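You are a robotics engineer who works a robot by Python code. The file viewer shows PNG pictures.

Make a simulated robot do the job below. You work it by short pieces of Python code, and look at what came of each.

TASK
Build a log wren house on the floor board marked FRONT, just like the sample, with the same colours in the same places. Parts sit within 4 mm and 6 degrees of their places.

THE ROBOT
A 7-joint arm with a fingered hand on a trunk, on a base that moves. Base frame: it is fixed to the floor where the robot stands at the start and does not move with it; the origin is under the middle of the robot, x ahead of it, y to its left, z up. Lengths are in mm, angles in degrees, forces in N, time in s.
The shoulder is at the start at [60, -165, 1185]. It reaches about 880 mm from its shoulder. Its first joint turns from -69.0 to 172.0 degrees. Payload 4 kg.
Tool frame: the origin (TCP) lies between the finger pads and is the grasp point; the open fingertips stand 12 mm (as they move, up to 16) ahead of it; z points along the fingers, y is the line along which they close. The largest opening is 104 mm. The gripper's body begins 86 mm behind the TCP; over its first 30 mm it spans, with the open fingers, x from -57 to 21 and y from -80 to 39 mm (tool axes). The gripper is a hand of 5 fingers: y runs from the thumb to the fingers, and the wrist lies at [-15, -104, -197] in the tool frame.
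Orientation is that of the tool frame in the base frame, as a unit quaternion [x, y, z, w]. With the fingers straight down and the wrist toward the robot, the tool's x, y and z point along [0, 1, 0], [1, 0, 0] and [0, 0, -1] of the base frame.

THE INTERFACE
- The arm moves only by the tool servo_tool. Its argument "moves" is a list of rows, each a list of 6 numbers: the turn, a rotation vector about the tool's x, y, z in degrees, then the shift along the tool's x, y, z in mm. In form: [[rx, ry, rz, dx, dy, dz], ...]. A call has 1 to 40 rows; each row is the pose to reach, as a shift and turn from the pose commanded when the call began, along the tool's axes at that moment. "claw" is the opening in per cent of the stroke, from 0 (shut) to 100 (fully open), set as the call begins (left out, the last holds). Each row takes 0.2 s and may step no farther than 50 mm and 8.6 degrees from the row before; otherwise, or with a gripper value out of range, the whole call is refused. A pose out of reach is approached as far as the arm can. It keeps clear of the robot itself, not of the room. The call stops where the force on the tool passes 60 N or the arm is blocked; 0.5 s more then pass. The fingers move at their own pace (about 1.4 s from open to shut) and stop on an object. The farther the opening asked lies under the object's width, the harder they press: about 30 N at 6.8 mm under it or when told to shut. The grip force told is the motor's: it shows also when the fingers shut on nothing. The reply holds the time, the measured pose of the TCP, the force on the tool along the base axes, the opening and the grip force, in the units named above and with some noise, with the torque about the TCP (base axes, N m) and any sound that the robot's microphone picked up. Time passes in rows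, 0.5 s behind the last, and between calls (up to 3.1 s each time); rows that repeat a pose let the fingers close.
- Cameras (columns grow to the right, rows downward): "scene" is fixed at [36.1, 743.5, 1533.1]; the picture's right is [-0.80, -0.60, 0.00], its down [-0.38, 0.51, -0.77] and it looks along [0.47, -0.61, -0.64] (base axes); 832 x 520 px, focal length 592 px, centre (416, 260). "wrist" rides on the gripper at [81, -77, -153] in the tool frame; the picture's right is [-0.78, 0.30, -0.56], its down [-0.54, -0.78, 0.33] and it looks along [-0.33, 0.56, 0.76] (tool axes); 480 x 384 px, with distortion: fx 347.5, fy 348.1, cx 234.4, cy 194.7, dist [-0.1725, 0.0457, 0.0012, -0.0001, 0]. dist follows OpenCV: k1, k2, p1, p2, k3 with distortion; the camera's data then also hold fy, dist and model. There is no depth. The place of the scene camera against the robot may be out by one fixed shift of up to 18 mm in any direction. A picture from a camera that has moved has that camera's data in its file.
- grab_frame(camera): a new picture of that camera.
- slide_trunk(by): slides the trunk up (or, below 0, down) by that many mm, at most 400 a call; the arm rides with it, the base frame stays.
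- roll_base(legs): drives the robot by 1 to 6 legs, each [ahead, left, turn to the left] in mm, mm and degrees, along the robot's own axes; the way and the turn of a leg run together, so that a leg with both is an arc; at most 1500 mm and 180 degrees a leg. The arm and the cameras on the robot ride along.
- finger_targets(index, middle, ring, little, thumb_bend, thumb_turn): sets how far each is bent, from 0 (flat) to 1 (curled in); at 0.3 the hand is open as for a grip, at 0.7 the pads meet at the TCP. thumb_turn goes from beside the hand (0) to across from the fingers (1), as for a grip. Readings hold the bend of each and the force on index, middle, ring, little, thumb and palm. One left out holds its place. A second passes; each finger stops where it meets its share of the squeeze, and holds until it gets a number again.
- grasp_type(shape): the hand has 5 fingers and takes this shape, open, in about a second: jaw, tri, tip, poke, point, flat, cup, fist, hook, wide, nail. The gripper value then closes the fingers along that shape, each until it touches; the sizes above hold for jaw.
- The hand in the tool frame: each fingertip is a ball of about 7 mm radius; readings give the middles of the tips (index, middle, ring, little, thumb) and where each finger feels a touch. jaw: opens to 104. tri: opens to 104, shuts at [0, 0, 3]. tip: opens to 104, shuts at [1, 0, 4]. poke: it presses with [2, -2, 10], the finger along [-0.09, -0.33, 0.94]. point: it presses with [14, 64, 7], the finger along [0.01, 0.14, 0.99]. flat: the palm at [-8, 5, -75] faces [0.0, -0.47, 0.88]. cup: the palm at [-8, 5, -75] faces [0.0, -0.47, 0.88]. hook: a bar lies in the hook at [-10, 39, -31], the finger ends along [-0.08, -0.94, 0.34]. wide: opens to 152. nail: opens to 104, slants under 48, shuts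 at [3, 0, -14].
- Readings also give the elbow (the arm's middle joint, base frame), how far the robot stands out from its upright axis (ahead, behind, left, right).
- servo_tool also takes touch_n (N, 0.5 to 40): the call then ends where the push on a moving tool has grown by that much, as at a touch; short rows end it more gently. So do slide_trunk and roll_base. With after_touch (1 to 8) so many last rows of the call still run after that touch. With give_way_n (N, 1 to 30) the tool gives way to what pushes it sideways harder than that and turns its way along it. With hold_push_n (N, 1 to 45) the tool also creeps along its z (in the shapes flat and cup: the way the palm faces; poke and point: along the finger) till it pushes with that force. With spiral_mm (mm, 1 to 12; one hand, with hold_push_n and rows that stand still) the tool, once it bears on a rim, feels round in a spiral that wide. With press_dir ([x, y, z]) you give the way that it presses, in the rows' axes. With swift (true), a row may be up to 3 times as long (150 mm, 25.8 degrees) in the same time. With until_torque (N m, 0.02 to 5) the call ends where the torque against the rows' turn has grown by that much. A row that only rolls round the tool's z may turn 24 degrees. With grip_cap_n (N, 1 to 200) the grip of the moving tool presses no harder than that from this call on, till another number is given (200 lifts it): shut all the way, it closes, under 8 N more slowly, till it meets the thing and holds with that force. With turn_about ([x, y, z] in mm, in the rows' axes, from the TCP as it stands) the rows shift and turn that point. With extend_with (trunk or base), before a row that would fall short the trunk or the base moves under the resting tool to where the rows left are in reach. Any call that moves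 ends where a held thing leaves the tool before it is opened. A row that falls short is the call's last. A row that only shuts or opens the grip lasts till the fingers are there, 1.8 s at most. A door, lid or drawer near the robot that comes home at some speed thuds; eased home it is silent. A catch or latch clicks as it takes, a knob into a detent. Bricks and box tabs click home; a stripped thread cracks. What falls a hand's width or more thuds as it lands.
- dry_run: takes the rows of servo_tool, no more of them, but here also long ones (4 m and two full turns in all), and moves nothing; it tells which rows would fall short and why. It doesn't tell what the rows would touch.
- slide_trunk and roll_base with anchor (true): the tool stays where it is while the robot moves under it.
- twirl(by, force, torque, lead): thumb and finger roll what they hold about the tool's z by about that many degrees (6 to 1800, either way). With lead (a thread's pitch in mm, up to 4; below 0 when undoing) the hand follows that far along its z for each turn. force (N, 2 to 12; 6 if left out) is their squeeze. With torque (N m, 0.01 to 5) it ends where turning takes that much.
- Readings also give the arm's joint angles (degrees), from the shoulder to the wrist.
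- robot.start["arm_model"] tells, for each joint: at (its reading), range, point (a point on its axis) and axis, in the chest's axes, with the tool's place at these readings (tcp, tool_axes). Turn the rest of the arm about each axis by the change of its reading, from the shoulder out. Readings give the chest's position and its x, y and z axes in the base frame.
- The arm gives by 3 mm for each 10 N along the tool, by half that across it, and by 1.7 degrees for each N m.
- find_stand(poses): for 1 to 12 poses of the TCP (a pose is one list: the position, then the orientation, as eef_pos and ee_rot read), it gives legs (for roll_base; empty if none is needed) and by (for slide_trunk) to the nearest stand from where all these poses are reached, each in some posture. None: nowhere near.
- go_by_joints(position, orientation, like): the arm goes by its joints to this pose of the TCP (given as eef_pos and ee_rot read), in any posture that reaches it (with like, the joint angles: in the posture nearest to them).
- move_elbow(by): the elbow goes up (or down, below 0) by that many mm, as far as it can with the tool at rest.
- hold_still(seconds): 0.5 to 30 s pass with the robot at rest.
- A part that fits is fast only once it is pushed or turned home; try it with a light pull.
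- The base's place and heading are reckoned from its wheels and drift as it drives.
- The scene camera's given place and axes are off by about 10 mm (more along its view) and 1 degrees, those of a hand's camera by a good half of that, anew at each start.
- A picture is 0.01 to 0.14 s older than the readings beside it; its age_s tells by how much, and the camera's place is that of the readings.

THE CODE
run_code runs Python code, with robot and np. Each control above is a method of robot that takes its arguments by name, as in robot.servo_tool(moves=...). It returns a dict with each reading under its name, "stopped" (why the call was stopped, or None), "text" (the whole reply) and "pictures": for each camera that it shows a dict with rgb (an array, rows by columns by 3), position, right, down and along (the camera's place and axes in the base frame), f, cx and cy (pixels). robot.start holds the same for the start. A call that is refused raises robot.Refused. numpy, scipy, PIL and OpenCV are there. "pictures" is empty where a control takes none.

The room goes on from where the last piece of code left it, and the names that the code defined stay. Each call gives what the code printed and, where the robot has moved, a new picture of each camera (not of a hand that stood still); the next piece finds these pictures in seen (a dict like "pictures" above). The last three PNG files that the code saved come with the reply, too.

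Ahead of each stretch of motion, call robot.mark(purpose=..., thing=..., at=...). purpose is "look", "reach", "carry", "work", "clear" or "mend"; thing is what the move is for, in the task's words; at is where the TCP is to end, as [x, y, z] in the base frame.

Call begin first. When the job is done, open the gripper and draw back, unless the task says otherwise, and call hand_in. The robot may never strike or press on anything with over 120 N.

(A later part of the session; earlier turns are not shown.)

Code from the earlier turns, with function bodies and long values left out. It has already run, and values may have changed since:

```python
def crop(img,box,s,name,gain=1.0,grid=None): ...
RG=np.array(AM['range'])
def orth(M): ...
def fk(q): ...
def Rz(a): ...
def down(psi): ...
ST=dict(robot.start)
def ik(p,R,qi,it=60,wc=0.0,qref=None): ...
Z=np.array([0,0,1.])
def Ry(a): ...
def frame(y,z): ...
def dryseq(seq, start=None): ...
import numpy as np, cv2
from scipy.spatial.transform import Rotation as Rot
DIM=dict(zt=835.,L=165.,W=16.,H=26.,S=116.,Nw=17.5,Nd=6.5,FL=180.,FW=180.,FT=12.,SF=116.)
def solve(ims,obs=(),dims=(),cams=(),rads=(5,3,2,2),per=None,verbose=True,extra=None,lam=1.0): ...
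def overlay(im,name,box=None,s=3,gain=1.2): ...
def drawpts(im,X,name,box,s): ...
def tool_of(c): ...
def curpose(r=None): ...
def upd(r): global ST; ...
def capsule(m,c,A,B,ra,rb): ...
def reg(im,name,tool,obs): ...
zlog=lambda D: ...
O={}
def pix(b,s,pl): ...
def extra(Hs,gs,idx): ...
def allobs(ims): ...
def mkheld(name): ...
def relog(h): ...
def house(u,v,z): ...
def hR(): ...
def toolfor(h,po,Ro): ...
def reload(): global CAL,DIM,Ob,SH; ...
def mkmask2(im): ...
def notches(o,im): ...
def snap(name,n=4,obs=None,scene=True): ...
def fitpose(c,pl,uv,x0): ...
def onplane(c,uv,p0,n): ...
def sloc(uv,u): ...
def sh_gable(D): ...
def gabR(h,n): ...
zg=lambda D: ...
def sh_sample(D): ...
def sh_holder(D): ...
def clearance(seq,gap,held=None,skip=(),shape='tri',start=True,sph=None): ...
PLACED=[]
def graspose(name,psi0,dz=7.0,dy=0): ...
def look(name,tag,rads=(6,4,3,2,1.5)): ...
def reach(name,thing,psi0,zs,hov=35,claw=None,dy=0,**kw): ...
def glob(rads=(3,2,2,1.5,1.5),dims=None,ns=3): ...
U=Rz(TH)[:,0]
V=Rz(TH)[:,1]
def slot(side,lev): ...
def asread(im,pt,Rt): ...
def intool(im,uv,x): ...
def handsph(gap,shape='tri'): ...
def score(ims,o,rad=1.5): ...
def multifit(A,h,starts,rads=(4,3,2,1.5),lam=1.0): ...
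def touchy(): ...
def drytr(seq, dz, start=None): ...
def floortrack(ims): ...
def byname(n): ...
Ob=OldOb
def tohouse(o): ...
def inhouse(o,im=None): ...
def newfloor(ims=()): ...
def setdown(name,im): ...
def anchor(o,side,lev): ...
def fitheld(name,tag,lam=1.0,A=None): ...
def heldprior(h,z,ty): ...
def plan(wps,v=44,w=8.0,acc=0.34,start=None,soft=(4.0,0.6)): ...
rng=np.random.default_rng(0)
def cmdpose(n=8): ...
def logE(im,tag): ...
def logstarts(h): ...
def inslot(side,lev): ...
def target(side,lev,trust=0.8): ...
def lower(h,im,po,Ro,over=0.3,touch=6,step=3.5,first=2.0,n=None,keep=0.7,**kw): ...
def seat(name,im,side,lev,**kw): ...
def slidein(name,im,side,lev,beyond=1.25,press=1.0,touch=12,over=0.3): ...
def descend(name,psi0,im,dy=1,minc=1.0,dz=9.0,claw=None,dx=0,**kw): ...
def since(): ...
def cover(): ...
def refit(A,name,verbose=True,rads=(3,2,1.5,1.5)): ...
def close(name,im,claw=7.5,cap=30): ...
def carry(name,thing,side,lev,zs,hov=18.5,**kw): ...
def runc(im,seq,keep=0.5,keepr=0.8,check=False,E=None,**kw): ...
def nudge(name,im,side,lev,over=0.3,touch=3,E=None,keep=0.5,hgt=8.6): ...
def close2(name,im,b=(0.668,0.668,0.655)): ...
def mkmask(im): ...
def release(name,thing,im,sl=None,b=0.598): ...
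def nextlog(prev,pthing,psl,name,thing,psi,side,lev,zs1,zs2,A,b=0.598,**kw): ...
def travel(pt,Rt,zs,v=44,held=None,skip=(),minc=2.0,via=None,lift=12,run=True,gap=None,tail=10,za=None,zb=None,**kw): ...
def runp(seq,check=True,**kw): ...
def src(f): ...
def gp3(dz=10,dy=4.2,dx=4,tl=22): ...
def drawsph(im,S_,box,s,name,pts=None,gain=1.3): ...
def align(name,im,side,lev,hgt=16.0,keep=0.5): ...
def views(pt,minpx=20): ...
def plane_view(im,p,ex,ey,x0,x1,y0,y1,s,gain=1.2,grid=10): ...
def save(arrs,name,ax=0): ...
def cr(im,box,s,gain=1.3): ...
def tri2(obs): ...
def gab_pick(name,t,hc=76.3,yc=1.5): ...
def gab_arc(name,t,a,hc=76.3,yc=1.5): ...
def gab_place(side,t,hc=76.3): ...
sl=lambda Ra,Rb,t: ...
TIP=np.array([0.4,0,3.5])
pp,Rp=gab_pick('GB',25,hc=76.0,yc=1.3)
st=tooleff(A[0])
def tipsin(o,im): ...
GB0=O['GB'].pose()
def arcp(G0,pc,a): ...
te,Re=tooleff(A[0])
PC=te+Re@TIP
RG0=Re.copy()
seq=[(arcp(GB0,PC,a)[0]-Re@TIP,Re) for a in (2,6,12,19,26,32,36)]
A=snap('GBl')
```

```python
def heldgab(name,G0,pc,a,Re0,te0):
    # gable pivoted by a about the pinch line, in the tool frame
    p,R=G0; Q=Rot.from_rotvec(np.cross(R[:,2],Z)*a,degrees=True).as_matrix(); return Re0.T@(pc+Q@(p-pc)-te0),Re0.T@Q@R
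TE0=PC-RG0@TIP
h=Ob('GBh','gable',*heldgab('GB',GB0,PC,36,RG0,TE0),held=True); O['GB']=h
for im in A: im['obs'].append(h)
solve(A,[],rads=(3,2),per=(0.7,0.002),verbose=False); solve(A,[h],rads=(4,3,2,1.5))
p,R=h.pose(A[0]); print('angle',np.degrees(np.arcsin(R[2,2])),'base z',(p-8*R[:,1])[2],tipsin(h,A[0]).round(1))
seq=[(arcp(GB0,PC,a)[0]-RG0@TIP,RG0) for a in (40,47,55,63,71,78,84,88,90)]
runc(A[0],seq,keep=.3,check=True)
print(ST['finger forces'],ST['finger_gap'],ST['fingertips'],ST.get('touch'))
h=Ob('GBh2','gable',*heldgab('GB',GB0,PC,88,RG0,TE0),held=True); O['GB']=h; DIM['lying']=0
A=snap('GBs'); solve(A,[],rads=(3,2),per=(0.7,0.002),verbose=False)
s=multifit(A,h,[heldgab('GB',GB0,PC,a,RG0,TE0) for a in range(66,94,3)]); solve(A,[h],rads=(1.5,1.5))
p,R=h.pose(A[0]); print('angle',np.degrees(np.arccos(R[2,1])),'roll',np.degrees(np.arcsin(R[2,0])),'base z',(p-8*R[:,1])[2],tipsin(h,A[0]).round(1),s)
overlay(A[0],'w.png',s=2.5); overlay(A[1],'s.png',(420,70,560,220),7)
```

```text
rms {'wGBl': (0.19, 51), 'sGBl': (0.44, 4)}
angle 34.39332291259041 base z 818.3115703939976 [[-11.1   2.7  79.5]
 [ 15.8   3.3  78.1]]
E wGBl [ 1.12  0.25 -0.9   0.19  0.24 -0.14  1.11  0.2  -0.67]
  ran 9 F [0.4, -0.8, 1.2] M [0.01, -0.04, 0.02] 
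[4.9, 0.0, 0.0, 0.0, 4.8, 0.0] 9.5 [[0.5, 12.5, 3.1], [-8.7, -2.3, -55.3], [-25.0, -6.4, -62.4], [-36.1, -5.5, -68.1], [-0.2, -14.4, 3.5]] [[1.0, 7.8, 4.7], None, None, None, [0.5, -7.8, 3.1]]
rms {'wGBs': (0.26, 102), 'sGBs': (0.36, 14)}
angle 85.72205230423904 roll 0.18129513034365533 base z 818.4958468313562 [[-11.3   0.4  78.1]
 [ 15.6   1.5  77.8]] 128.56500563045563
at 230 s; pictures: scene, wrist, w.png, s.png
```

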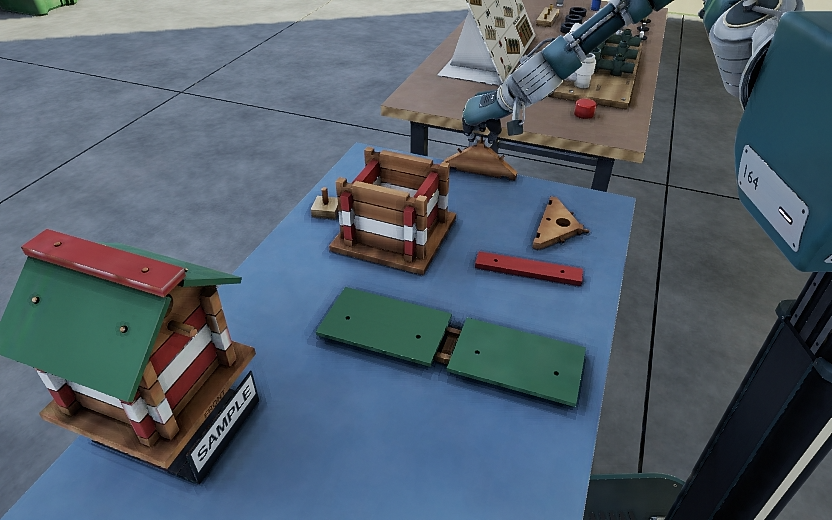

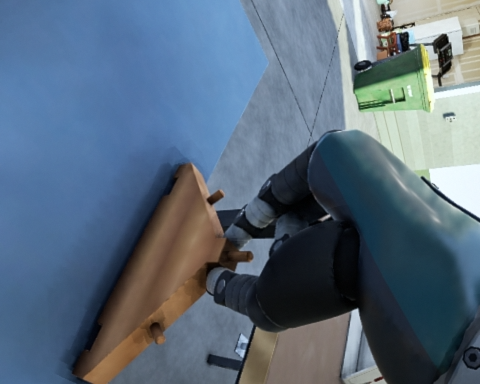

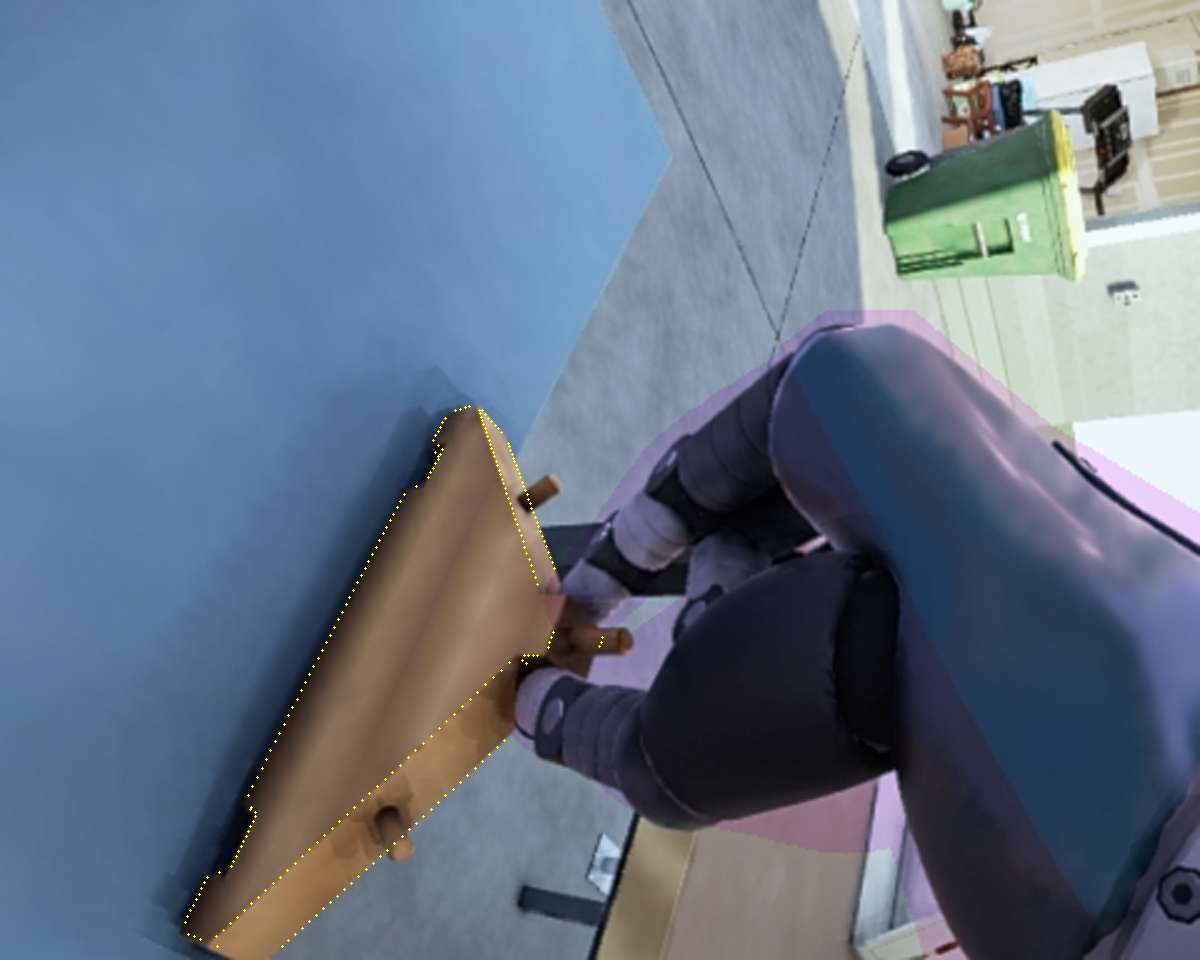

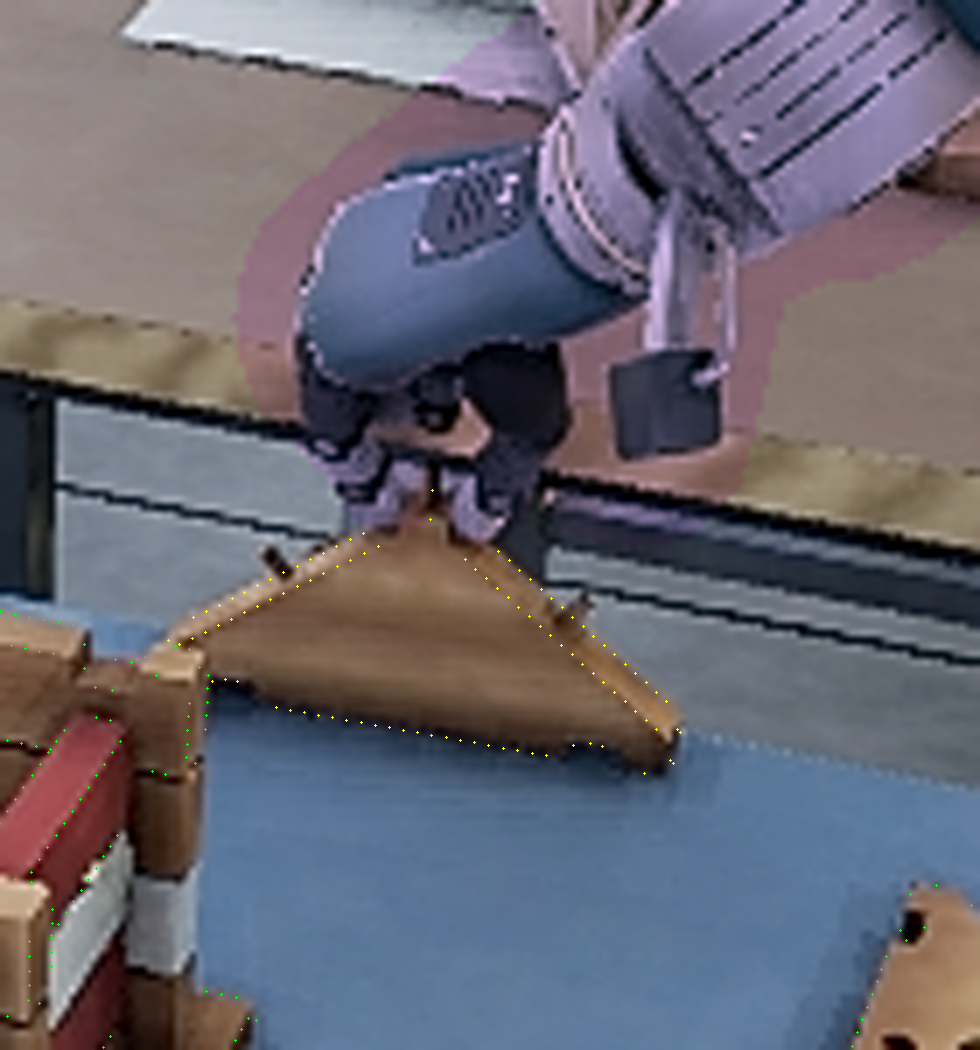

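```python
def gtarget(side,sg=-1,trust=0.8):
    pf,Rf=O['floor'].pose(); u=60 if side=='B' else -60; pts=[]
    for s_ in 'LR':
        o=inslot(s_,3); n=notches(o,None); nom=np.array([u,60 if s_=='L' else -60,0]); x=min([x+7.5*n[2] for x in n[:2]],key=lambda x:np.linalg.norm((x-nom)[:2])); pts.append(nom+trust*np.r_[(x-nom)[:2],0])
    c=(pts[0]+pts[1])/2; c[2]=113.5; d=sg*(pts[0]-pts[1]); print('target',np.round(pts,2).tolist())
    return pf+Rf@c,Rf@Rz(np.degrees(np.arctan2(d[1],d[0])))
def fitg(name,tag,ang=range(-6,7,3),joint=True):
    f=newfloor(); h0=O[name]; h=Ob(name+tag,h0.kind,h0.p,h0.R,held=True); O[name]=h; A=snap(name+tag)
    h.fit=False; solve(A,[],rads=(4,3),per=(0.8,0.002),verbose=False); solve(A,[f],rads=(3,2,1.5),per=(0.8,0.002),verbose=False,lam=3); h.fit=True
    st=[(TIP+Q@(h0.p-TIP),Q@h0.R) for a in ang for Q in [Ry(a)]]
    s=multifit(A,h,st); solve(A,[h,f],rads=(1.5,1.5,1.5),per=(0.8,0.002))
    if joint:
        ims=since()
        for im in ims: im['obs']=[f if o.kind=='floor' else o for o in im['obs']]
        solve(ims,[O[k] for k in PLACED if O[k].fit]+[f,h],rads=(2,1.5,1.5),per=(0.7,0.002),verbose=False)
    a,b,n=notches(h,A[0]); print('score',round(s),'notches',a.round(2),b.round(2),'up',np.degrees(n[:2]).round(2),'tips',tipsin(h,A[0]).round(1).tolist(),'sd',h.sd,'floor',f.p[:2].round(2),round(f.yaw(),2))
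    logE(A[0],name+tag); return A
po,Ro=gtarget('B'); h=O['GB']; pt,Rt=toolfor(h,po,Ro); p,R=curpose()
w=[(p+[0,0,25],R),(p+[0,0,110],sl(R,Rt,.2)),(np.r_[(p*.75+pt*.25)[:2],pt[2]+50],sl(R,Rt,.6)),(pt+[0,0,55]-30*V,Rt),(pt+[0,0,32],Rt),(pt+[0,0,19],Rt)]
seq=plan(w,start=(p,R),v=34,w=6.5,acc=.25,soft=(2.5,.45)); cl=clearance(seq,16,h,shape='tip'); print(len(seq),cl,dryseq(seq)['text'][:50])
assert min(v[0] for v in cl.values())>2.5
runp(seq,grip_cap_n=7); print(ST['finger forces'],ST['fingertips'],ST.get('touch'))
A=fitg('GB','p')
overlay(A[0],'w.png',s=2.5); overlay(A[1],'s.png',(280,50,480,280),5)
```

```text
target [[60.53, 59.54, 0.0], [60.45, -59.94, 0.0]]
21 {'B4': (5.2, np.float64(21.0), 56), 'B5': (5.3, np.float64(21.0), 53), 'R4': (20.8, np.float64(21.0), 41), 'B1': (37.0, np.float64(21.0), 57)} every row is in reach
fingertips at the last pose,
  ran 21 rows; exec err uvz [-1.4  1.3  0.5] [ 0.   -0.12 -0.13] F [-0.5, 0.9, -0.6] q [ 56.  74. -51.  84. 107. -62. -74.] 
[7.3, 0.1, 0.1, 0.0, 7.3, 0.0] [[0.5, 12.5, 3.1], [-8.3, -2.0, -59.2], [-26.7, -4.1, -66.2], [-37.2, -4.8, -69.2], [2.0, -13.1, 2.5]] [[0.9, 8.2, 3.4], None, None, None, [-0.2, -7.8, 3.0]]
rms {'wGBp': (0.23, 422), 'sGBp': (0.22, 209)}
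score 168 notches [ 64.2  -60.35 133.98] [ 68.01  59.56 131.34] up [-5.22  1.42] tips [[-11.0, 0.4, 79.0], [14.6, -0.2, 78.5]] sd [0.17 0.35 0.56 0.   0.   0.  ] floor [639.5   33.63] 16.28
E GBp [ 1.02  1.61 -0.44 -0.09  0.03 -0.26  0.67  1.27 -0.53]
at 235 s; pictures: scene, wrist, w.png, s.png
```

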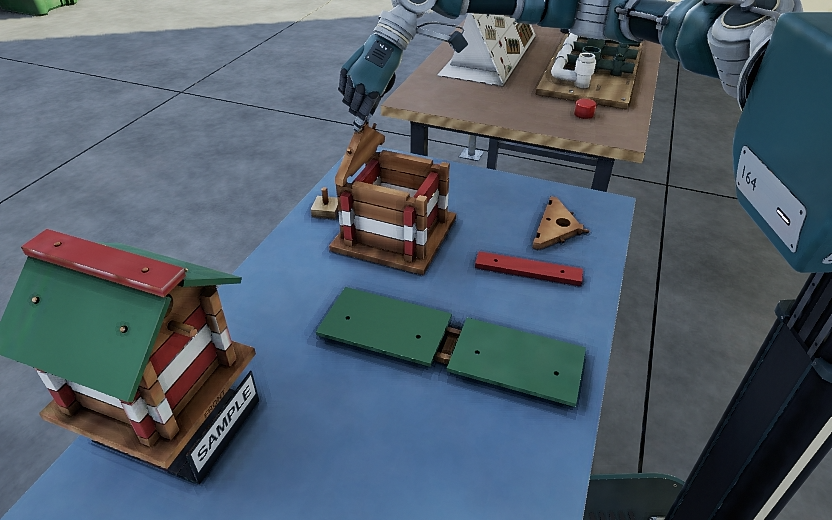

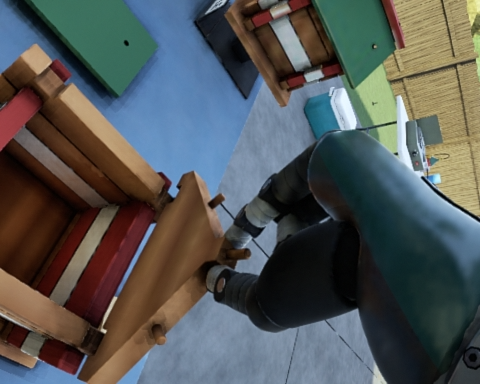

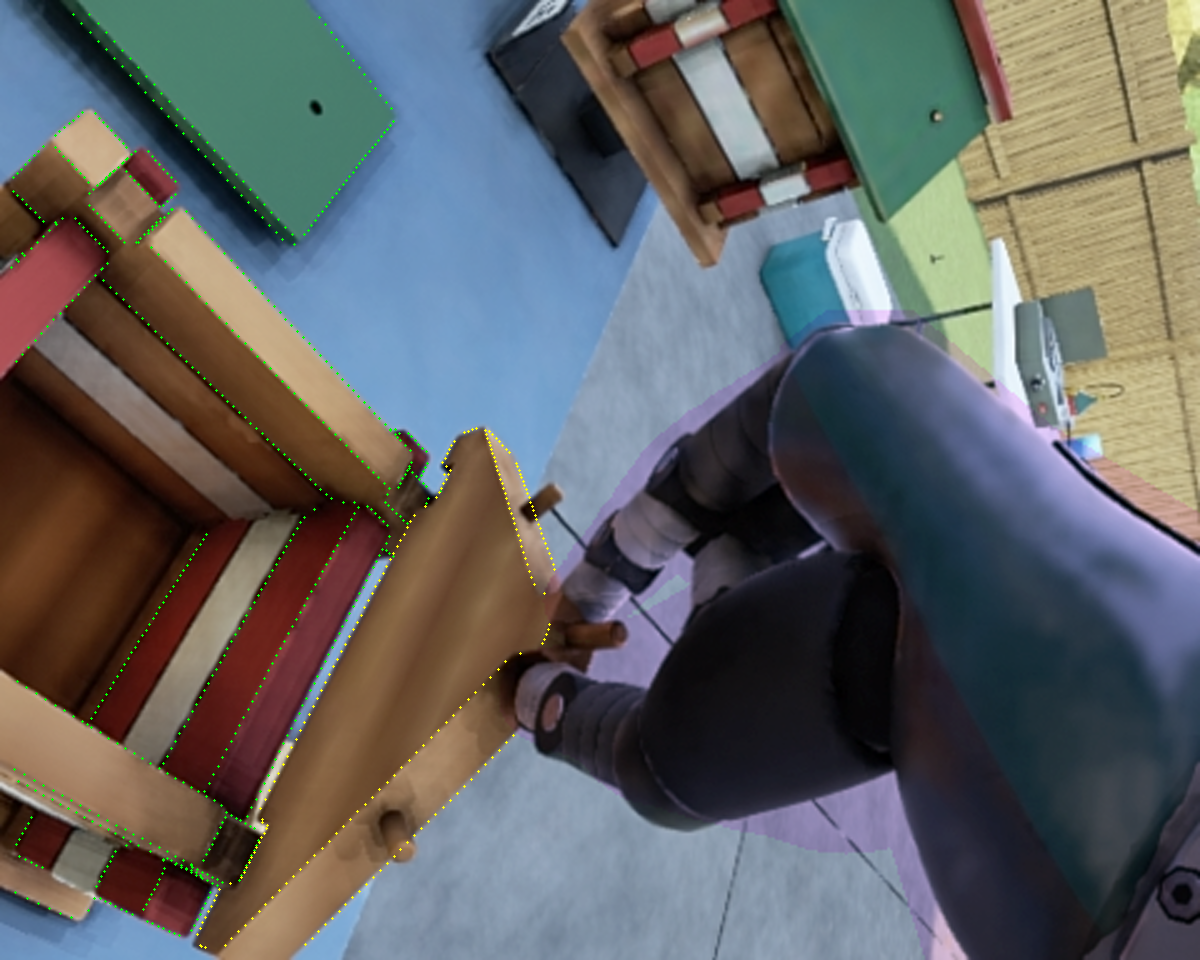

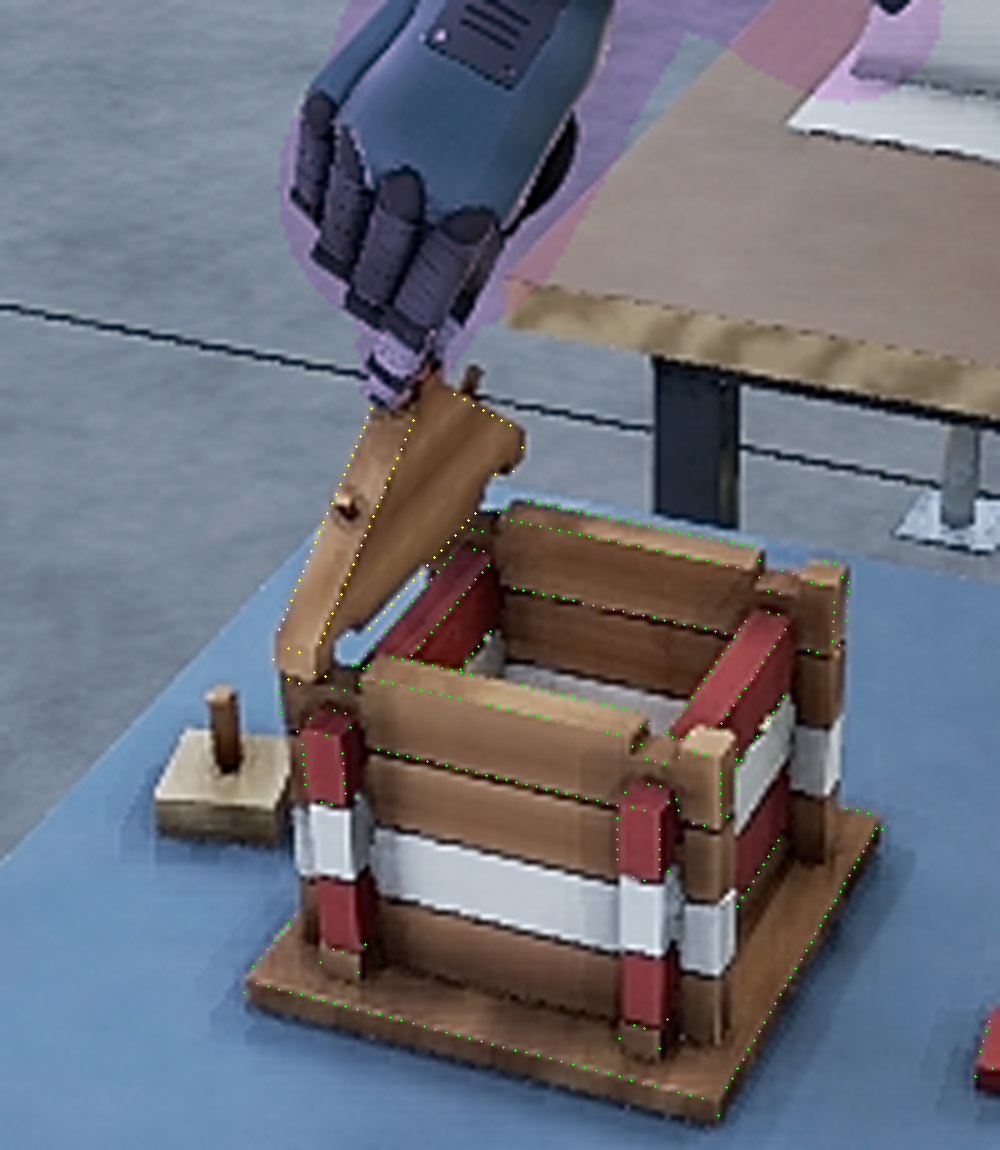

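```python
def galign(name,im,side,hgt=16.2,keep=0.5,sg=-1):
    h=O[name]; po,Ro=gtarget(side,sg); pt,Rt=toolfor(h,po,Ro); te,Re=tooleff(im)
    seq=plan([(pt+[0,0,hgt+1],Rt),(pt+[0,0,hgt],Rt)],start=(te,Re),v=4,w=2,acc=1,soft=None)
    runc(im,seq,keep=keep); return fitg(name,'q',ang=(-3,0,3))
A=galign('GB',A[0],'B'); print(ST['finger forces'],ST['fingertips'],ST.get('touch'))
```

```text
target [[60.44, 59.52, 0.0], [60.42, -60.0, 0.0]]
  ran 4 F [-0.2, 0.3, -0.9] M [0.02, -0.02, 0.0] 
rms {'wGBq': (0.23, 396), 'sGBq': (0.21, 209)}
score 163 notches [ 63.76 -60.16 129.99] [ 61.15  59.81 129.7 ] up [-1.21  0.11] tips [[-11.4, 0.8, 78.6], [14.1, 2.1, 78.3]] sd [0.16 0.32 0.52 0.   0.   0.  ] floor [639.52  33.58] 16.28
E GBq [ 1.4   1.75 -0.55  0.13 -0.04 -0.12  1.45  0.95 -1.07]
[7.2, 0.0, 0.0, 0.1, 7.2, 0.1] [[0.5, 12.5, 3.1], [-8.3, -2.0, -59.2], [-26.7, -4.1, -66.2], [-37.2, -4.8, -69.2], [-0.5, -13.1, 2.8]] [[0.5, 8.0, 3.7], None, None, None, [-0.3, -7.7, 3.5]]
at 236 s; pictures: scene, wrist
```

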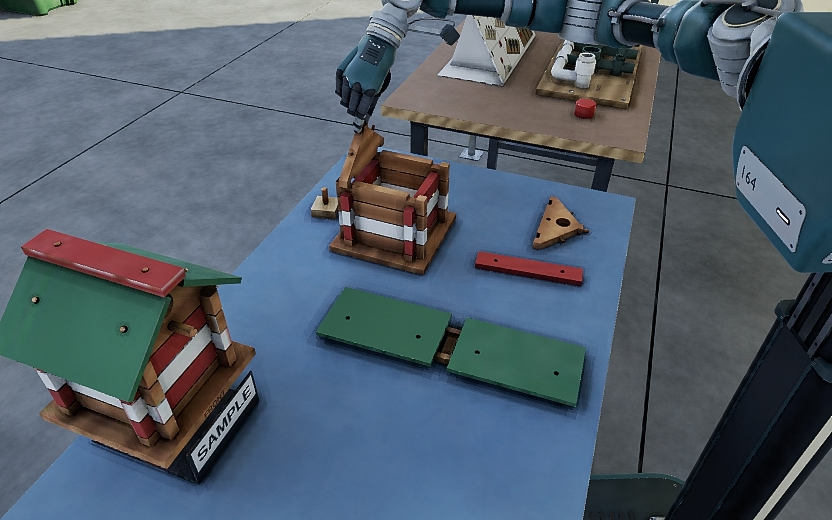

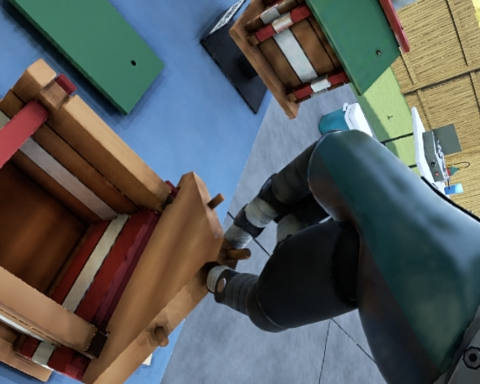

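```python
A=galign('GB',A[0],'B',hgt=15.3,keep=0.6); print(ST['finger forces'],ST['fingertips'],ST.get('touch'))
```

```text
target [[60.49, 59.52, 0.0], [60.43, -60.03, 0.0]]
  ran 2 F [-0.9, 0.2, -1.6] M [0.0, -0.01, 0.03] 
rms {'wGBq': (0.21, 402), 'sGBq': (0.21, 207)}
score 165 notches [ 60.44 -61.32 128.96] [ 60.93  58.67 127.93] up [-0.21  0.49] tips [[-11.3, 0.7, 78.8], [14.3, 2.1, 78.5]] sd [0.16 0.32 0.53 0.   0.   0.  ] floor [639.51  33.6 ] 16.26
E GBq [ 0.88  0.54 -0.87 -0.38 -0.06 -0.3   0.5   0.95 -0.97]
[7.1, 0.0, 0.1, 0.0, 7.1, 0.1] [[0.5, 12.5, 3.1], [-8.3, -2.0, -59.2], [-26.7, -4.1, -66.2], [-37.2, -4.8, -69.2], [-0.5, -13.1, 2.8]] [[1.4, 8.6, 3.9], None, None, None, [-0.6, -7.3, 3.2]]
at 237 s; pictures: scene, wrist
```

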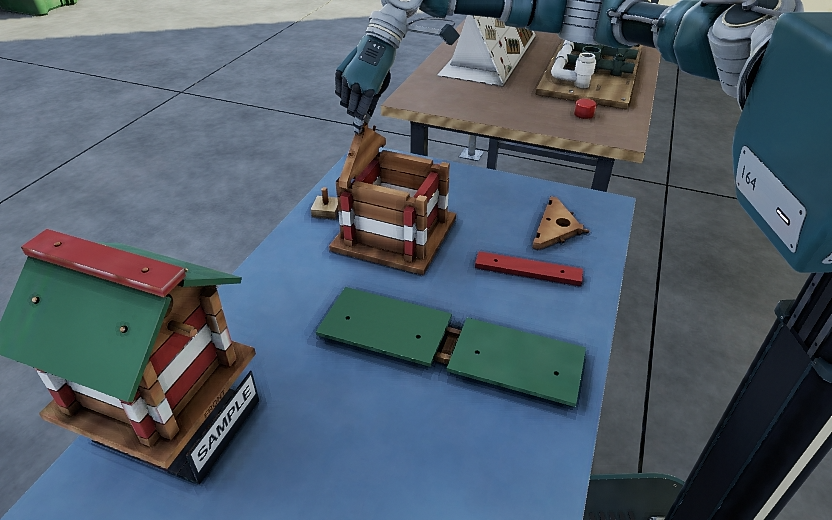

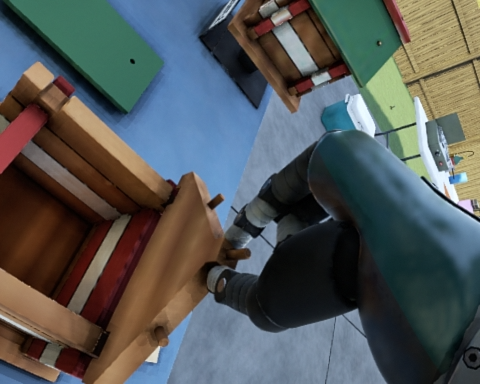

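```python
po,Ro=gtarget('B'); lower(O['GB'],A[0],po,Ro,touch=2,keep=0.5,first=0.6,step=2.6,over=0.3)
A=fitg('GB','d',ang=(-3,0,3)); print(ST['finger forces'],ST['fingertips'],ST.get('touch'))
overlay(A[0],'w.png',s=2.5)
```

```text
target [[60.5, 59.51, 0.0], [60.44, -60.01, 0.0]]
  ran 8 F [-0.1, -0.5, -0.4] M [0.01, 0.03, 0.03] 
rms {'wGBd': (0.23, 385), 'sGBd': (0.22, 204)}
score 142 notches [ 61.2  -59.66 114.04] [ 60.6   60.33 113.25] up [-0.85  0.37] tips [[-11.2, 1.0, 78.6], [14.4, 2.1, 78.0]] sd [0.2  0.42 0.61 0.   0.   0.  ] floor [639.53  33.55] 16.25
E GBd [ 0.16  1.27 -0.43 -0.25 -0.01 -0.42  0.38  0.29 -0.24]
[7.2, 0.0, 0.0, 0.0, 7.2, 0.1] [[0.5, 12.5, 3.1], [-8.3, -2.0, -59.2], [-26.7, -4.1, -66.2], [-37.2, -4.8, -69.2], [-0.5, -13.1, 2.8]] [[1.1, 8.2, 3.8], None, None, None, [-0.1, -7.6, 2.5]]
at 239 s; pictures: scene, wrist, w.png
```

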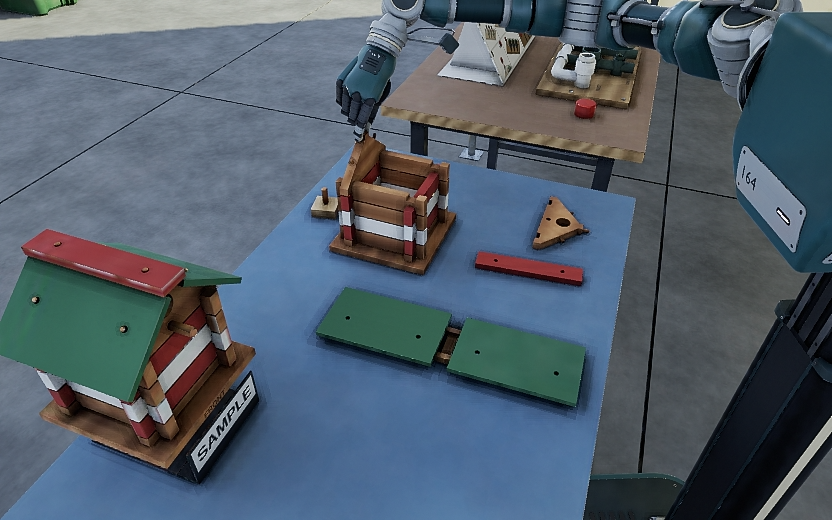

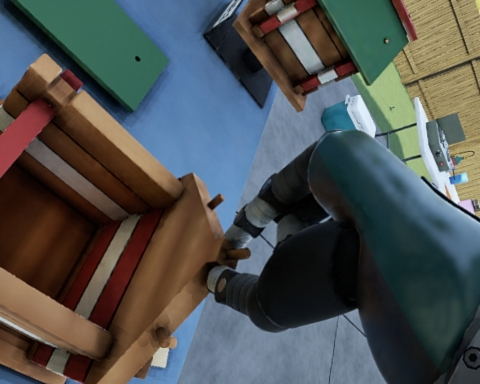

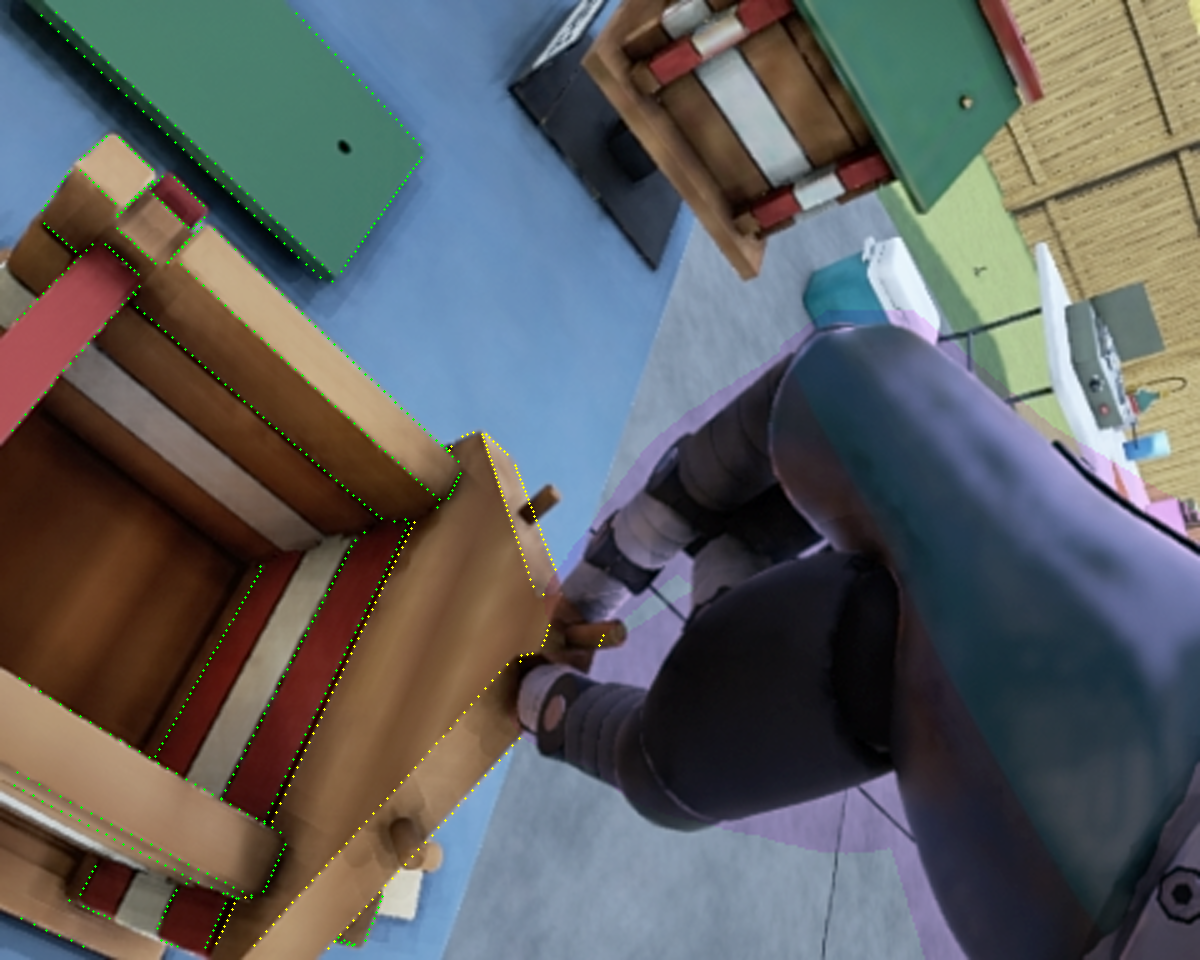

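```python
p0,R0=curpose(); pf_,Rf_=O['GF'].pose(); hole=pf_+12.5*Rf_[:,2]+8*Z; apex=pf_+76*Rf_[:,2]+1.3*Z
perch=np.array([798.,61,866])
def chain(wps,maxa=30):
    seq=[]; p,R=p0,R0
    for q,S in wps:
        a=np.degrees(Rot.from_matrix(S@R.T).magnitude()); n=max(1,int(np.ceil(a/maxa)))
        seq+=[(p+(q-p)*i/n,sl(R,S,i/n)) for i in range(1,n+1)]; p,R=q,S
    return seq
def dtext(seq):
    try: return dryseq(seq)['text'].split('\nfingertips')[0][:420]
    except Exception as e: return str(e)[:200]
for psp in (107,75,45):
    c=clearance([(perch+[0,0,60],down(psp)),(perch,down(psp))],26,start=False,skip=('holder',)); 
    print(psp,dtext(chain([(p0+[0,0,40],R0),(perch+[0,0,150],down(psp)),(perch,down(psp))])),c)
for tl in (-15,0,15):
  for tl2 in (0,20):
    Rp=down(-73.7)@Ry(-tl); Rl=down(106.3)@Ry(-tl2); pl=house(-60,0,191)
    w=[(p0+[0,0,40],R0),(hole+[0,0,200],down(17)),(hole+[0,0,25],down(-30)),(apex,Rp),(pf_+[0,0,70],Rp),(pf_+[0,0,220],down(17)),(pl+[0,0,40],Rl),(pl,Rl)]
    print(tl,tl2,dtext(chain(w)))
```

```text
107 would fall short: row 2, 3 (row 2: the arm is stretched; short by 26.0 mm and 3.0 degrees; no clear posture reaches the last pose from here; it does with the base 71.0 mm ahead and -71.0 to the left and the trunk moved by -150.0; with extend_with the robot looks for a place from which the rows are in reach) {'table': (35.0, np.float64(1.0), 0), 'B4': (46.8, np.float64(1.0), 22), 'floor': (55.4, np.float64(1.0), 0), 'B1': (57.7, np.float64(1.0), 22)}
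75 would fall short: row 4 (row 4: the arm is stretched; short by 11.0 mm and 0.0 degrees; the last pose is in reach with the trunk moved by -50.0 mm; with extend_with the robot looks for a place from which the rows are in reach) {'B4': (23.2, np.float64(1.0), 22), 'table': (35.0, np.float64(1.0), 0), 'B1': (37.8, np.float64(1.0), 22), 'R4': (43.7, np.float64(1.0), 22)}
45 every row is in reach {'B4': (9.7, np.float64(1.0), 22), 'B1': (27.6, np.float64(1.0), 22), 'R4': (28.9, np.float64(1.0), 22), 'table': (35.0, np.float64(1.0), 0)}
-15 0 would fall short: row 5, 6, 7, 8, 9, 10, 11, 12, 13, 14 (row 5: joint 4 at its end (1 is at the shoulder); short by 39.0 mm and 10.0 degrees; another posture of the arm reaches the last pose; with extend_with the robot looks for a place from which the rows are in reach)
-15 20 would fall short: row 5, 6, 7, 8, 9, 10, 11, 12, 13, 14, 15 (row 5: joint 4 at its end (1 is at the shoulder); short by 39.0 mm and 10.0 degrees; another posture of the arm reaches the last pose; with extend_with the robot looks for a place from which the rows are in reach)
0 0 would fall short: row 5, 6, 7, 8, 9, 10, 11, 12, 13, 14 (row 5: joint 4 at its end (1 is at the shoulder); short by 39.0 mm and 10.0 degrees; another posture of the arm reaches the last pose; with extend_with the robot looks for a place from which the rows are in reach)
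0 20 would fall short: row 5, 6, 7, 8, 9, 10, 11, 12, 13, 14, 15 (row 5: joint 4 at its end (1 is at the shoulder); short by 39.0 mm and 10.0 degrees; another posture of the arm reaches the last pose; with extend_with the robot looks for a place from which the rows are in reach)
15 0 would fall short: row 5, 6, 7, 8, 9, 10, 11, 12, 13, 14, 15 (row 5: joint 4 at its end (1 is at the shoulder); short by 39.0 mm and 10.0 degrees; another posture of the arm reaches the last pose; with extend_with the robot looks for a place from which the rows are in reach)
15 20 would fall short: row 5, 6, 7, 8, 9, 10, 11, 12, 13, 14, 15 (row 5: joint 4 at its end (1 is at the shoulder); short by 39.0 mm and 10.0 degrees; another posture of the arm reaches the last pose; with extend_with the robot looks for a place from which the rows are in reach)
at 239 s; pictures: scene, wrist
```

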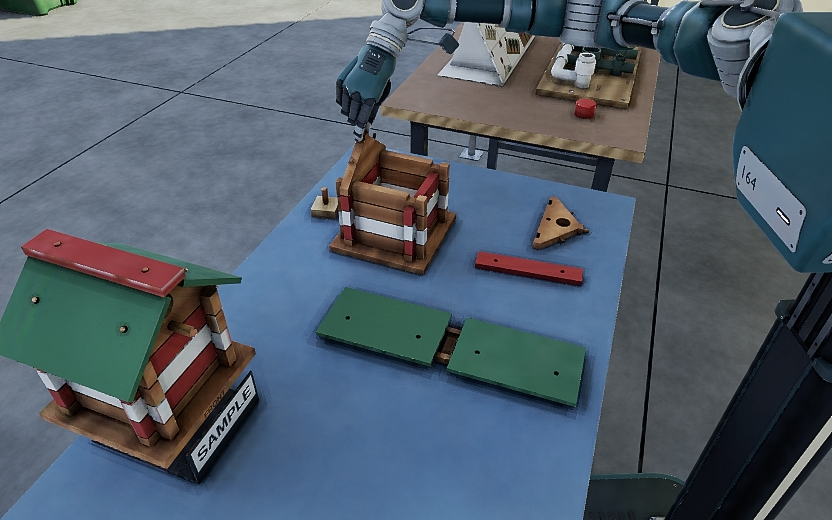

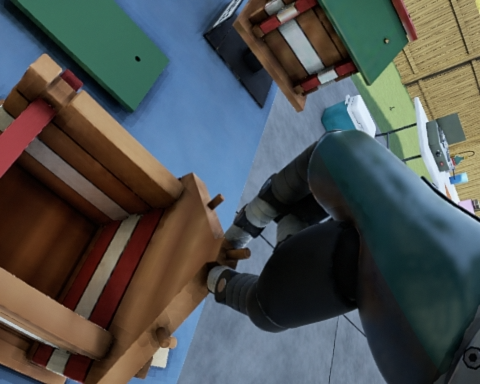

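```python
def chestfr(): 
    ax=np.array(ST['chest axes'],float).reshape(3,3); return np.array(ST['chest position'],float),orth(ax).T
cp,cR=chestfr(); q=np.array(ST['joint angles']); pp_,RR_,pts,_=fk(q); print(cp+cR@pp_,curpose()[0]); print((pts@cR.T+cp).round())
for q4 in (2,30,120,144):
    qq=q.copy(); qq[3]=q4; P_=fk(qq)[2]; print(q4,np.linalg.norm(P_[5]-P_[1]).round())
def sols(p,R,dz=0,n=14):
    pc=cR.T@(p-cp-[0,0,dz]); Rc=cR.T@R; out=[]
    for i in range(n):
        qi=rng.uniform(RG[:,0]*.7+RG[:,1]*.3,RG[:,0]*.3+RG[:,1]*.7) if i>2 else np.array([[56,74,-51,84,107,-62,-74],[56,94,-97,117,16,-57,73],[20,60,-30,120,-40,-30,130]][i],float)
        q,e,pts=ik(pc,Rc,qi,50,0.3); m=np.min(np.minimum(q-RG[:,0],RG[:,1]-q))
        if e<2 and not any(np.abs(q-o[1]).max()<25 for o in out): out.append((round(m),q.round(),(cR@pts[3]+cp+[0,0,dz]).round()))
    return sorted(out,key=lambda o:-o[0])[:3]
def show(nm,p,R,dz=0): print(nm,dz,' | '.join(f'{m} {q.astype(int).tolist()} el{e.astype(int).tolist()}' for m,q,e in sols(p,R,dz)))
for ps_ in (107,60,17,-30,-73): show(f'hole {ps_}',hole+[0,0,25],down(ps_))
for tl in (-20,0,20): show(f'apex-73 {tl}',apex,down(-73.7)@Ry(-tl))
for tl in (0,25): show(f'apex107 {tl}',apex,down(106.3)@Ry(-tl))
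for tl in (-20,0,20): show(f'front-73 {tl}',house(-60,0,191),down(-73.7)@Ry(-tl))
for tl in (0,25): show(f'front107 {tl}',house(-60,0,191),down(106.3)@Ry(-tl))
```

```text
[ 693.54   51.07 1030.63] [ 698.31   49.1  1027.65]
[[ 107.  -35. 1263.]
 [ 152.  -89. 1263.]
 [ 235. -145. 1244.]
 [ 440. -260. 1203.]
 [ 530. -208. 1206.]
 [ 693.  -65. 1222.]
 [ 694.  -29. 1180.]]
2 661.0
30 648.0
120 365.0
144 243.0
hole 107 0 35 [6, 109, -72, 109, -4, 33, 40] el[359, -344, 1353] | 28 [73, 111, -119, 109, 133, -43, -106] el[277, -405, 1284] | 23 [-43, 36, 46, 109, 89, -91, -87] el[154, -360, 1058]
hole 60 0 23 [-38, 13, 56, 121, 69, -82, -55] el[64, -284, 998] | 23 [-38, 13, 56, 121, -111, 82, 126] el[64, -284, 998] | 22 [58, 116, -118, 122, 2, 4, 59] el[259, -406, 1325]
hole 17 0 11 [-37, 0, 53, 133, 39, -71, -15] el[10, -224, 984] | 10 [50, 112, -119, 134, -22, -38, 119] el[286, -395, 1326] | 10 [19, 109, -95, 134, -30, -43, 135] el[337, -362, 1346]
hole -30 0 5 [32, 98, -96, 139, 9, -76, 145] el[354, -361, 1285] | 5 [-35, 1, 36, 139, -5, -82, 44] el[20, -217, 976] | 4 [-16, -19, 52, 139, -8, -78, 15] el[29, -63, 946]
hole -73 0 11 [-11, -11, 38, 133, -38, -101, 60] el[79, -77, 930] | 9 [-9, -14, 40, 133, 140, 99, -123] el[79, -59, 931] | 6 [87, -17, 137, 133, 150, 25, 148] el[349, 187, 1231]
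apex-73 -20 0 6 [13, 83, -90, 138, 9, -97, -157] el[375, -339, 1204] | 6 [-49, -7, 23, 138, -26, -77, 104] el[-55, -219, 1025]
apex-73 0 0 8 [-38, 5, 23, 136, -20, -106, 92] el[29, -241, 984] | 8 [-9, 86, -54, 136, -146, 92, 0] el[371, -346, 1222] | 3 [76, -20, 141, 136, -14, -34, -36] el[325, 189, 1168]
apex-73 20 0 15 [-10, 82, -40, 127, 54, -99, 157] el[368, -344, 1200] | 13 [23, 84, -75, 127, 57, -95, 159] el[385, -333, 1217] | 6 [-8, -17, 43, 127, -50, -104, 46] el[72, -40, 935]
apex107 0 0 31 [17, 106, -91, 113, 1, 27, 26] el[345, -359, 1335] | 31 [-13, 108, -69, 113, 24, 29, 7] el[381, -327, 1344] | 19 [-47, 24, 48, 113, 84, -92, -94] el[85, -343, 1046]
apex107 25 0 26 [-15, 105, -81, 118, -110, -43, 121] el[380, -333, 1329] | 26 [-11, 105, -84, 118, 69, 42, -58] el[375, -337, 1329] | 19 [-47, 6, 57, 118, -97, 85, 59] el[1, -279, 1024]
front-73 -20 0 9 [30, -14, 23, 118, -65, -104, 63] el[241, 85, 984] | 8 [103, 64, -116, 118, -117, 107, -8] el[467, -215, 1290] | 7 [30, -16, 24, 118, 114, 103, -117] el[238, 92, 987]
front-73 0 0 7 [106, 59, -119, 104, -100, 108, -25] el[474, -189, 1307] | 4 [102, 60, -112, 104, 77, -111, 155] el[474, -193, 1293] | 4 [45, -19, 35, 104, -82, -105, 49] el[273, 141, 1043]
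front-73 20 0 3 [106, 52, -122, 87, 93, -112, 137] el[483, -148, 1313] | 2 [59, -21, 52, 87, -101, -104, 42] el[304, 173, 1107] | 2 [109, -21, 127, 87, 22, 65, -107] el[323, 191, 1357]
front107 0 0 49 [82, 84, -88, 95, -58, 65, 115] el[408, -312, 1255] | 45 [43, 82, -44, 95, 116, -70, -62] el[406, -312, 1226] | 44 [37, 81, -37, 95, -66, 71, 119] el[405, -312, 1218]
front107 25 0 31 [47, 96, -60, 113, 111, -37, -70] el[362, -356, 1284] | 31 [-18, 70, 23, 113, -88, 60, 116] el[345, -348, 1156] | 31 [-10, 116, -22, 113, -18, 19, 71] el[380, -299, 1402]
at 239 s; pictures: none, as the robot has not moved
```

```python
for dz in (140,):
    for tl in (-25,0,20): show(f'apex-73 {tl}',apex,down(-73.7)@Ry(-tl),dz)
    for tl in (-45,-20,0): show(f'front-73 {tl}',house(-60,0,191),down(-73.7)@Ry(-tl),dz)
    for tl in (0,25): show(f'front107 {tl}',house(-60,0,191),down(106.3)@Ry(-tl),dz)
pin=house(-92,0,126)
for roll in range(-180,180,45):
    R=Rot.from_rotvec(U*roll,degrees=True).as_matrix()@frame(-V,U); wz=(pin+R@[-15,-104,-197])[2]
    for dz in (0,140): show(f'roll {roll} wristz {wz:.0f}',pin,R,dz)
```

```text
apex-73 -25 140 25 [17, 63, -104, 110, 4, -90, -146] el[375, -287, 1238] | 21 [-45, -2, 16, 110, -39, -57, 129] el[-30, -226, 1150] | 20 [-45, -3, 17, 110, 141, 56, -52] el[-33, -221, 1149]
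apex-73 0 140 26 [-35, 3, 17, 110, -24, -85, 104] el[30, -222, 1114] | 22 [-38, 34, -6, 110, -4, -93, 135] el[147, -334, 1167] | 14 [26, 68, -100, 110, -150, 80, 6] el[394, -289, 1272]
apex-73 20 140 20 [-1, 64, -56, 102, 42, -91, 152] el[348, -313, 1237] | 15 [-17, -8, 32, 102, -37, -95, 74] el[65, -114, 1074] | 13 [-21, 50, -24, 102, 26, -102, 136] el[265, -328, 1188]
front-73 -45 140 24 [-4, 1, 6, 114, -47, -82, 118] el[153, -97, 1062] | 14 [77, 56, -123, 114, 28, -101, -154] el[477, -172, 1345] | 9 [71, 58, -115, 114, -155, 103, 23] el[470, -186, 1329]
front-73 -20 140 18 [79, 59, -112, 108, -130, 97, -1] el[474, -187, 1357] | 16 [12, -7, 17, 108, -50, -97, 87] el[197, -3, 1076]
front-73 0 140 10 [68, 57, -91, 96, 60, -105, 155] el[470, -182, 1326] | 9 [28, -14, 31, 96, -64, -101, 68] el[237, 77, 1117] | 1 [100, -22, 138, 96, 26, 31, -88] el[324, 202, 1442]
front107 0 140 57 [51, 77, -75, 87, -58, 52, 103] el[420, -291, 1347] | 55 [25, 72, -39, 87, -70, 60, 107] el[403, -295, 1303] | 54 [24, 72, -37, 87, 110, -61, -72] el[402, -295, 1300]
front107 25 140 40 [20, 86, -51, 104, 110, -22, -82] el[387, -333, 1367] | 40 [-6, 81, -21, 104, -77, 27, 102] el[374, -339, 1342] | 40 [-14, 56, 8, 104, 82, -54, -76] el[313, -324, 1217]
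roll -180 wristz 974 0 27 [9, 87, -71, 117, 90, 59, -116] el[376, -342, 1228] | 27 [16, 87, -79, 117, -90, -59, 64] el[378, -341, 1229] | 27 [-8, 87, -54, 117, -91, -58, 64] el[372, -346, 1226]
roll -180 wristz 974 140 54 [0, 65, -64, 90, 75, 59, -108] el[349, -316, 1244] | 51 [11, 67, -80, 90, -99, -64, 71] el[371, -303, 1254] | 37 [-29, 25, 9, 90, -17, 33, -50] el[142, -283, 1123]
roll -135 wristz 896 0 34 [-32, 22, 14, 104, 8, 40, -32] el[120, -284, 985] | 30 [6, 73, -69, 104, -99, -85, 102] el[370, -324, 1149] | 30 [-26, 7, 26, 104, -23, 42, -7] el[81, -210, 952]
roll -135 wristz 896 140 34 [-18, 11, 18, 71, -12, 63, -24] el[132, -194, 1079] | 30 [-1, 50, -59, 71, 67, 85, -65] el[316, -277, 1171] | 27 [4, 52, -67, 71, -109, -88, 114] el[331, -271, 1178]
roll -90 wristz 855 0 39 [-25, 16, 5, 98, 37, 56, -24] el[120, -239, 959] | 25 [-12, 52, -39, 98, -102, -90, 134] el[293, -309, 1045]
roll -90 wristz 855 140 35 [-12, 12, 2, 61, 26, 77, -10] el[159, -173, 1073] | 22 [-9, -1, 25, 61, 0, 74, 4] el[129, -113, 1064] | 17 [-1, 35, -48, 61, -108, -98, 153] el[272, -224, 1115]
roll -45 wristz 874 0 16 [-19, -7, 13, 102, 44, 48, -1] el[59, -120, 936] | 11 [-17, 30, -20, 102, -97, -84, 161] el[204, -259, 972]
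roll -45 wristz 874 140 24 [-10, 1, 7, 67, 43, 71, 14] el[124, -122, 1065]
roll 0 wristz 944 0 29 [-19, 6, -3, 114, 97, 66, -5] el[105, -174, 936] | 4 [2, 47, -48, 114, -54, -110, -168] el[322, -259, 1022]
roll 0 wristz 944 140 26 [-14, 3, -3, 85, 83, 64, 22] el[112, -144, 1069] | 19 [-3, 31, -42, 85, -64, -96, -153] el[258, -215, 1105] | 5 [14, 40, -71, 85, -43, -110, -142] el[339, -201, 1141]
roll 45 wristz 1022 0 16 [-18, 6, 1, 128, 135, 69, 4] el[108, -173, 936] | 13 [5, 57, -46, 128, -22, -102, -129] el[353, -284, 1069] | 8 [32, 65, -78, 128, -11, -107, -113] el[411, -262, 1126]
roll 45 wristz 1022 140 29 [-20, 6, -1, 103, 122, 54, 28] el[101, -176, 1077] | 21 [17, 52, -73, 103, -23, -94, -107] el[370, -239, 1189]
roll 90 wristz 1063 0 9 [24, 81, -69, 135, -7, -71, -75] el[391, -322, 1199] | 9 [-15, 71, -24, 135, -6, -70, -89] el[345, -343, 1146] | 1 [-7, -22, 34, 135, 4, -66, 158] el[61, -11, 944]
roll 90 wristz 1063 140 32 [13, 65, -69, 112, -23, -64, -67] el[376, -294, 1249] | 32 [-11, 56, -37, 112, -25, -58, -84] el[309, -317, 1205] | 0 [-11, -23, 38, 112, 13, -40, 150] el[39, -24, 1088]
roll 135 wristz 1043 0 14 [25, 92, -79, 130, -45, -42, -6] el[373, -347, 1257] | 14 [-12, 93, -43, 130, -46, -43, -4] el[380, -342, 1263] | 14 [-48, 60, 12, 130, -13, -25, -59] el[254, -388, 1137]
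roll 135 wristz 1043 140 37 [6, 72, -67, 107, -63, -42, 3] el[369, -322, 1282] | 34 [-32, 29, 6, 107, 38, -10, -138] el[150, -309, 1143] | 34 [-32, 48, -9, 107, -51, -14, -34] el[229, -347, 1195]
at 239 s; pictures: none, as the robot has not moved
```

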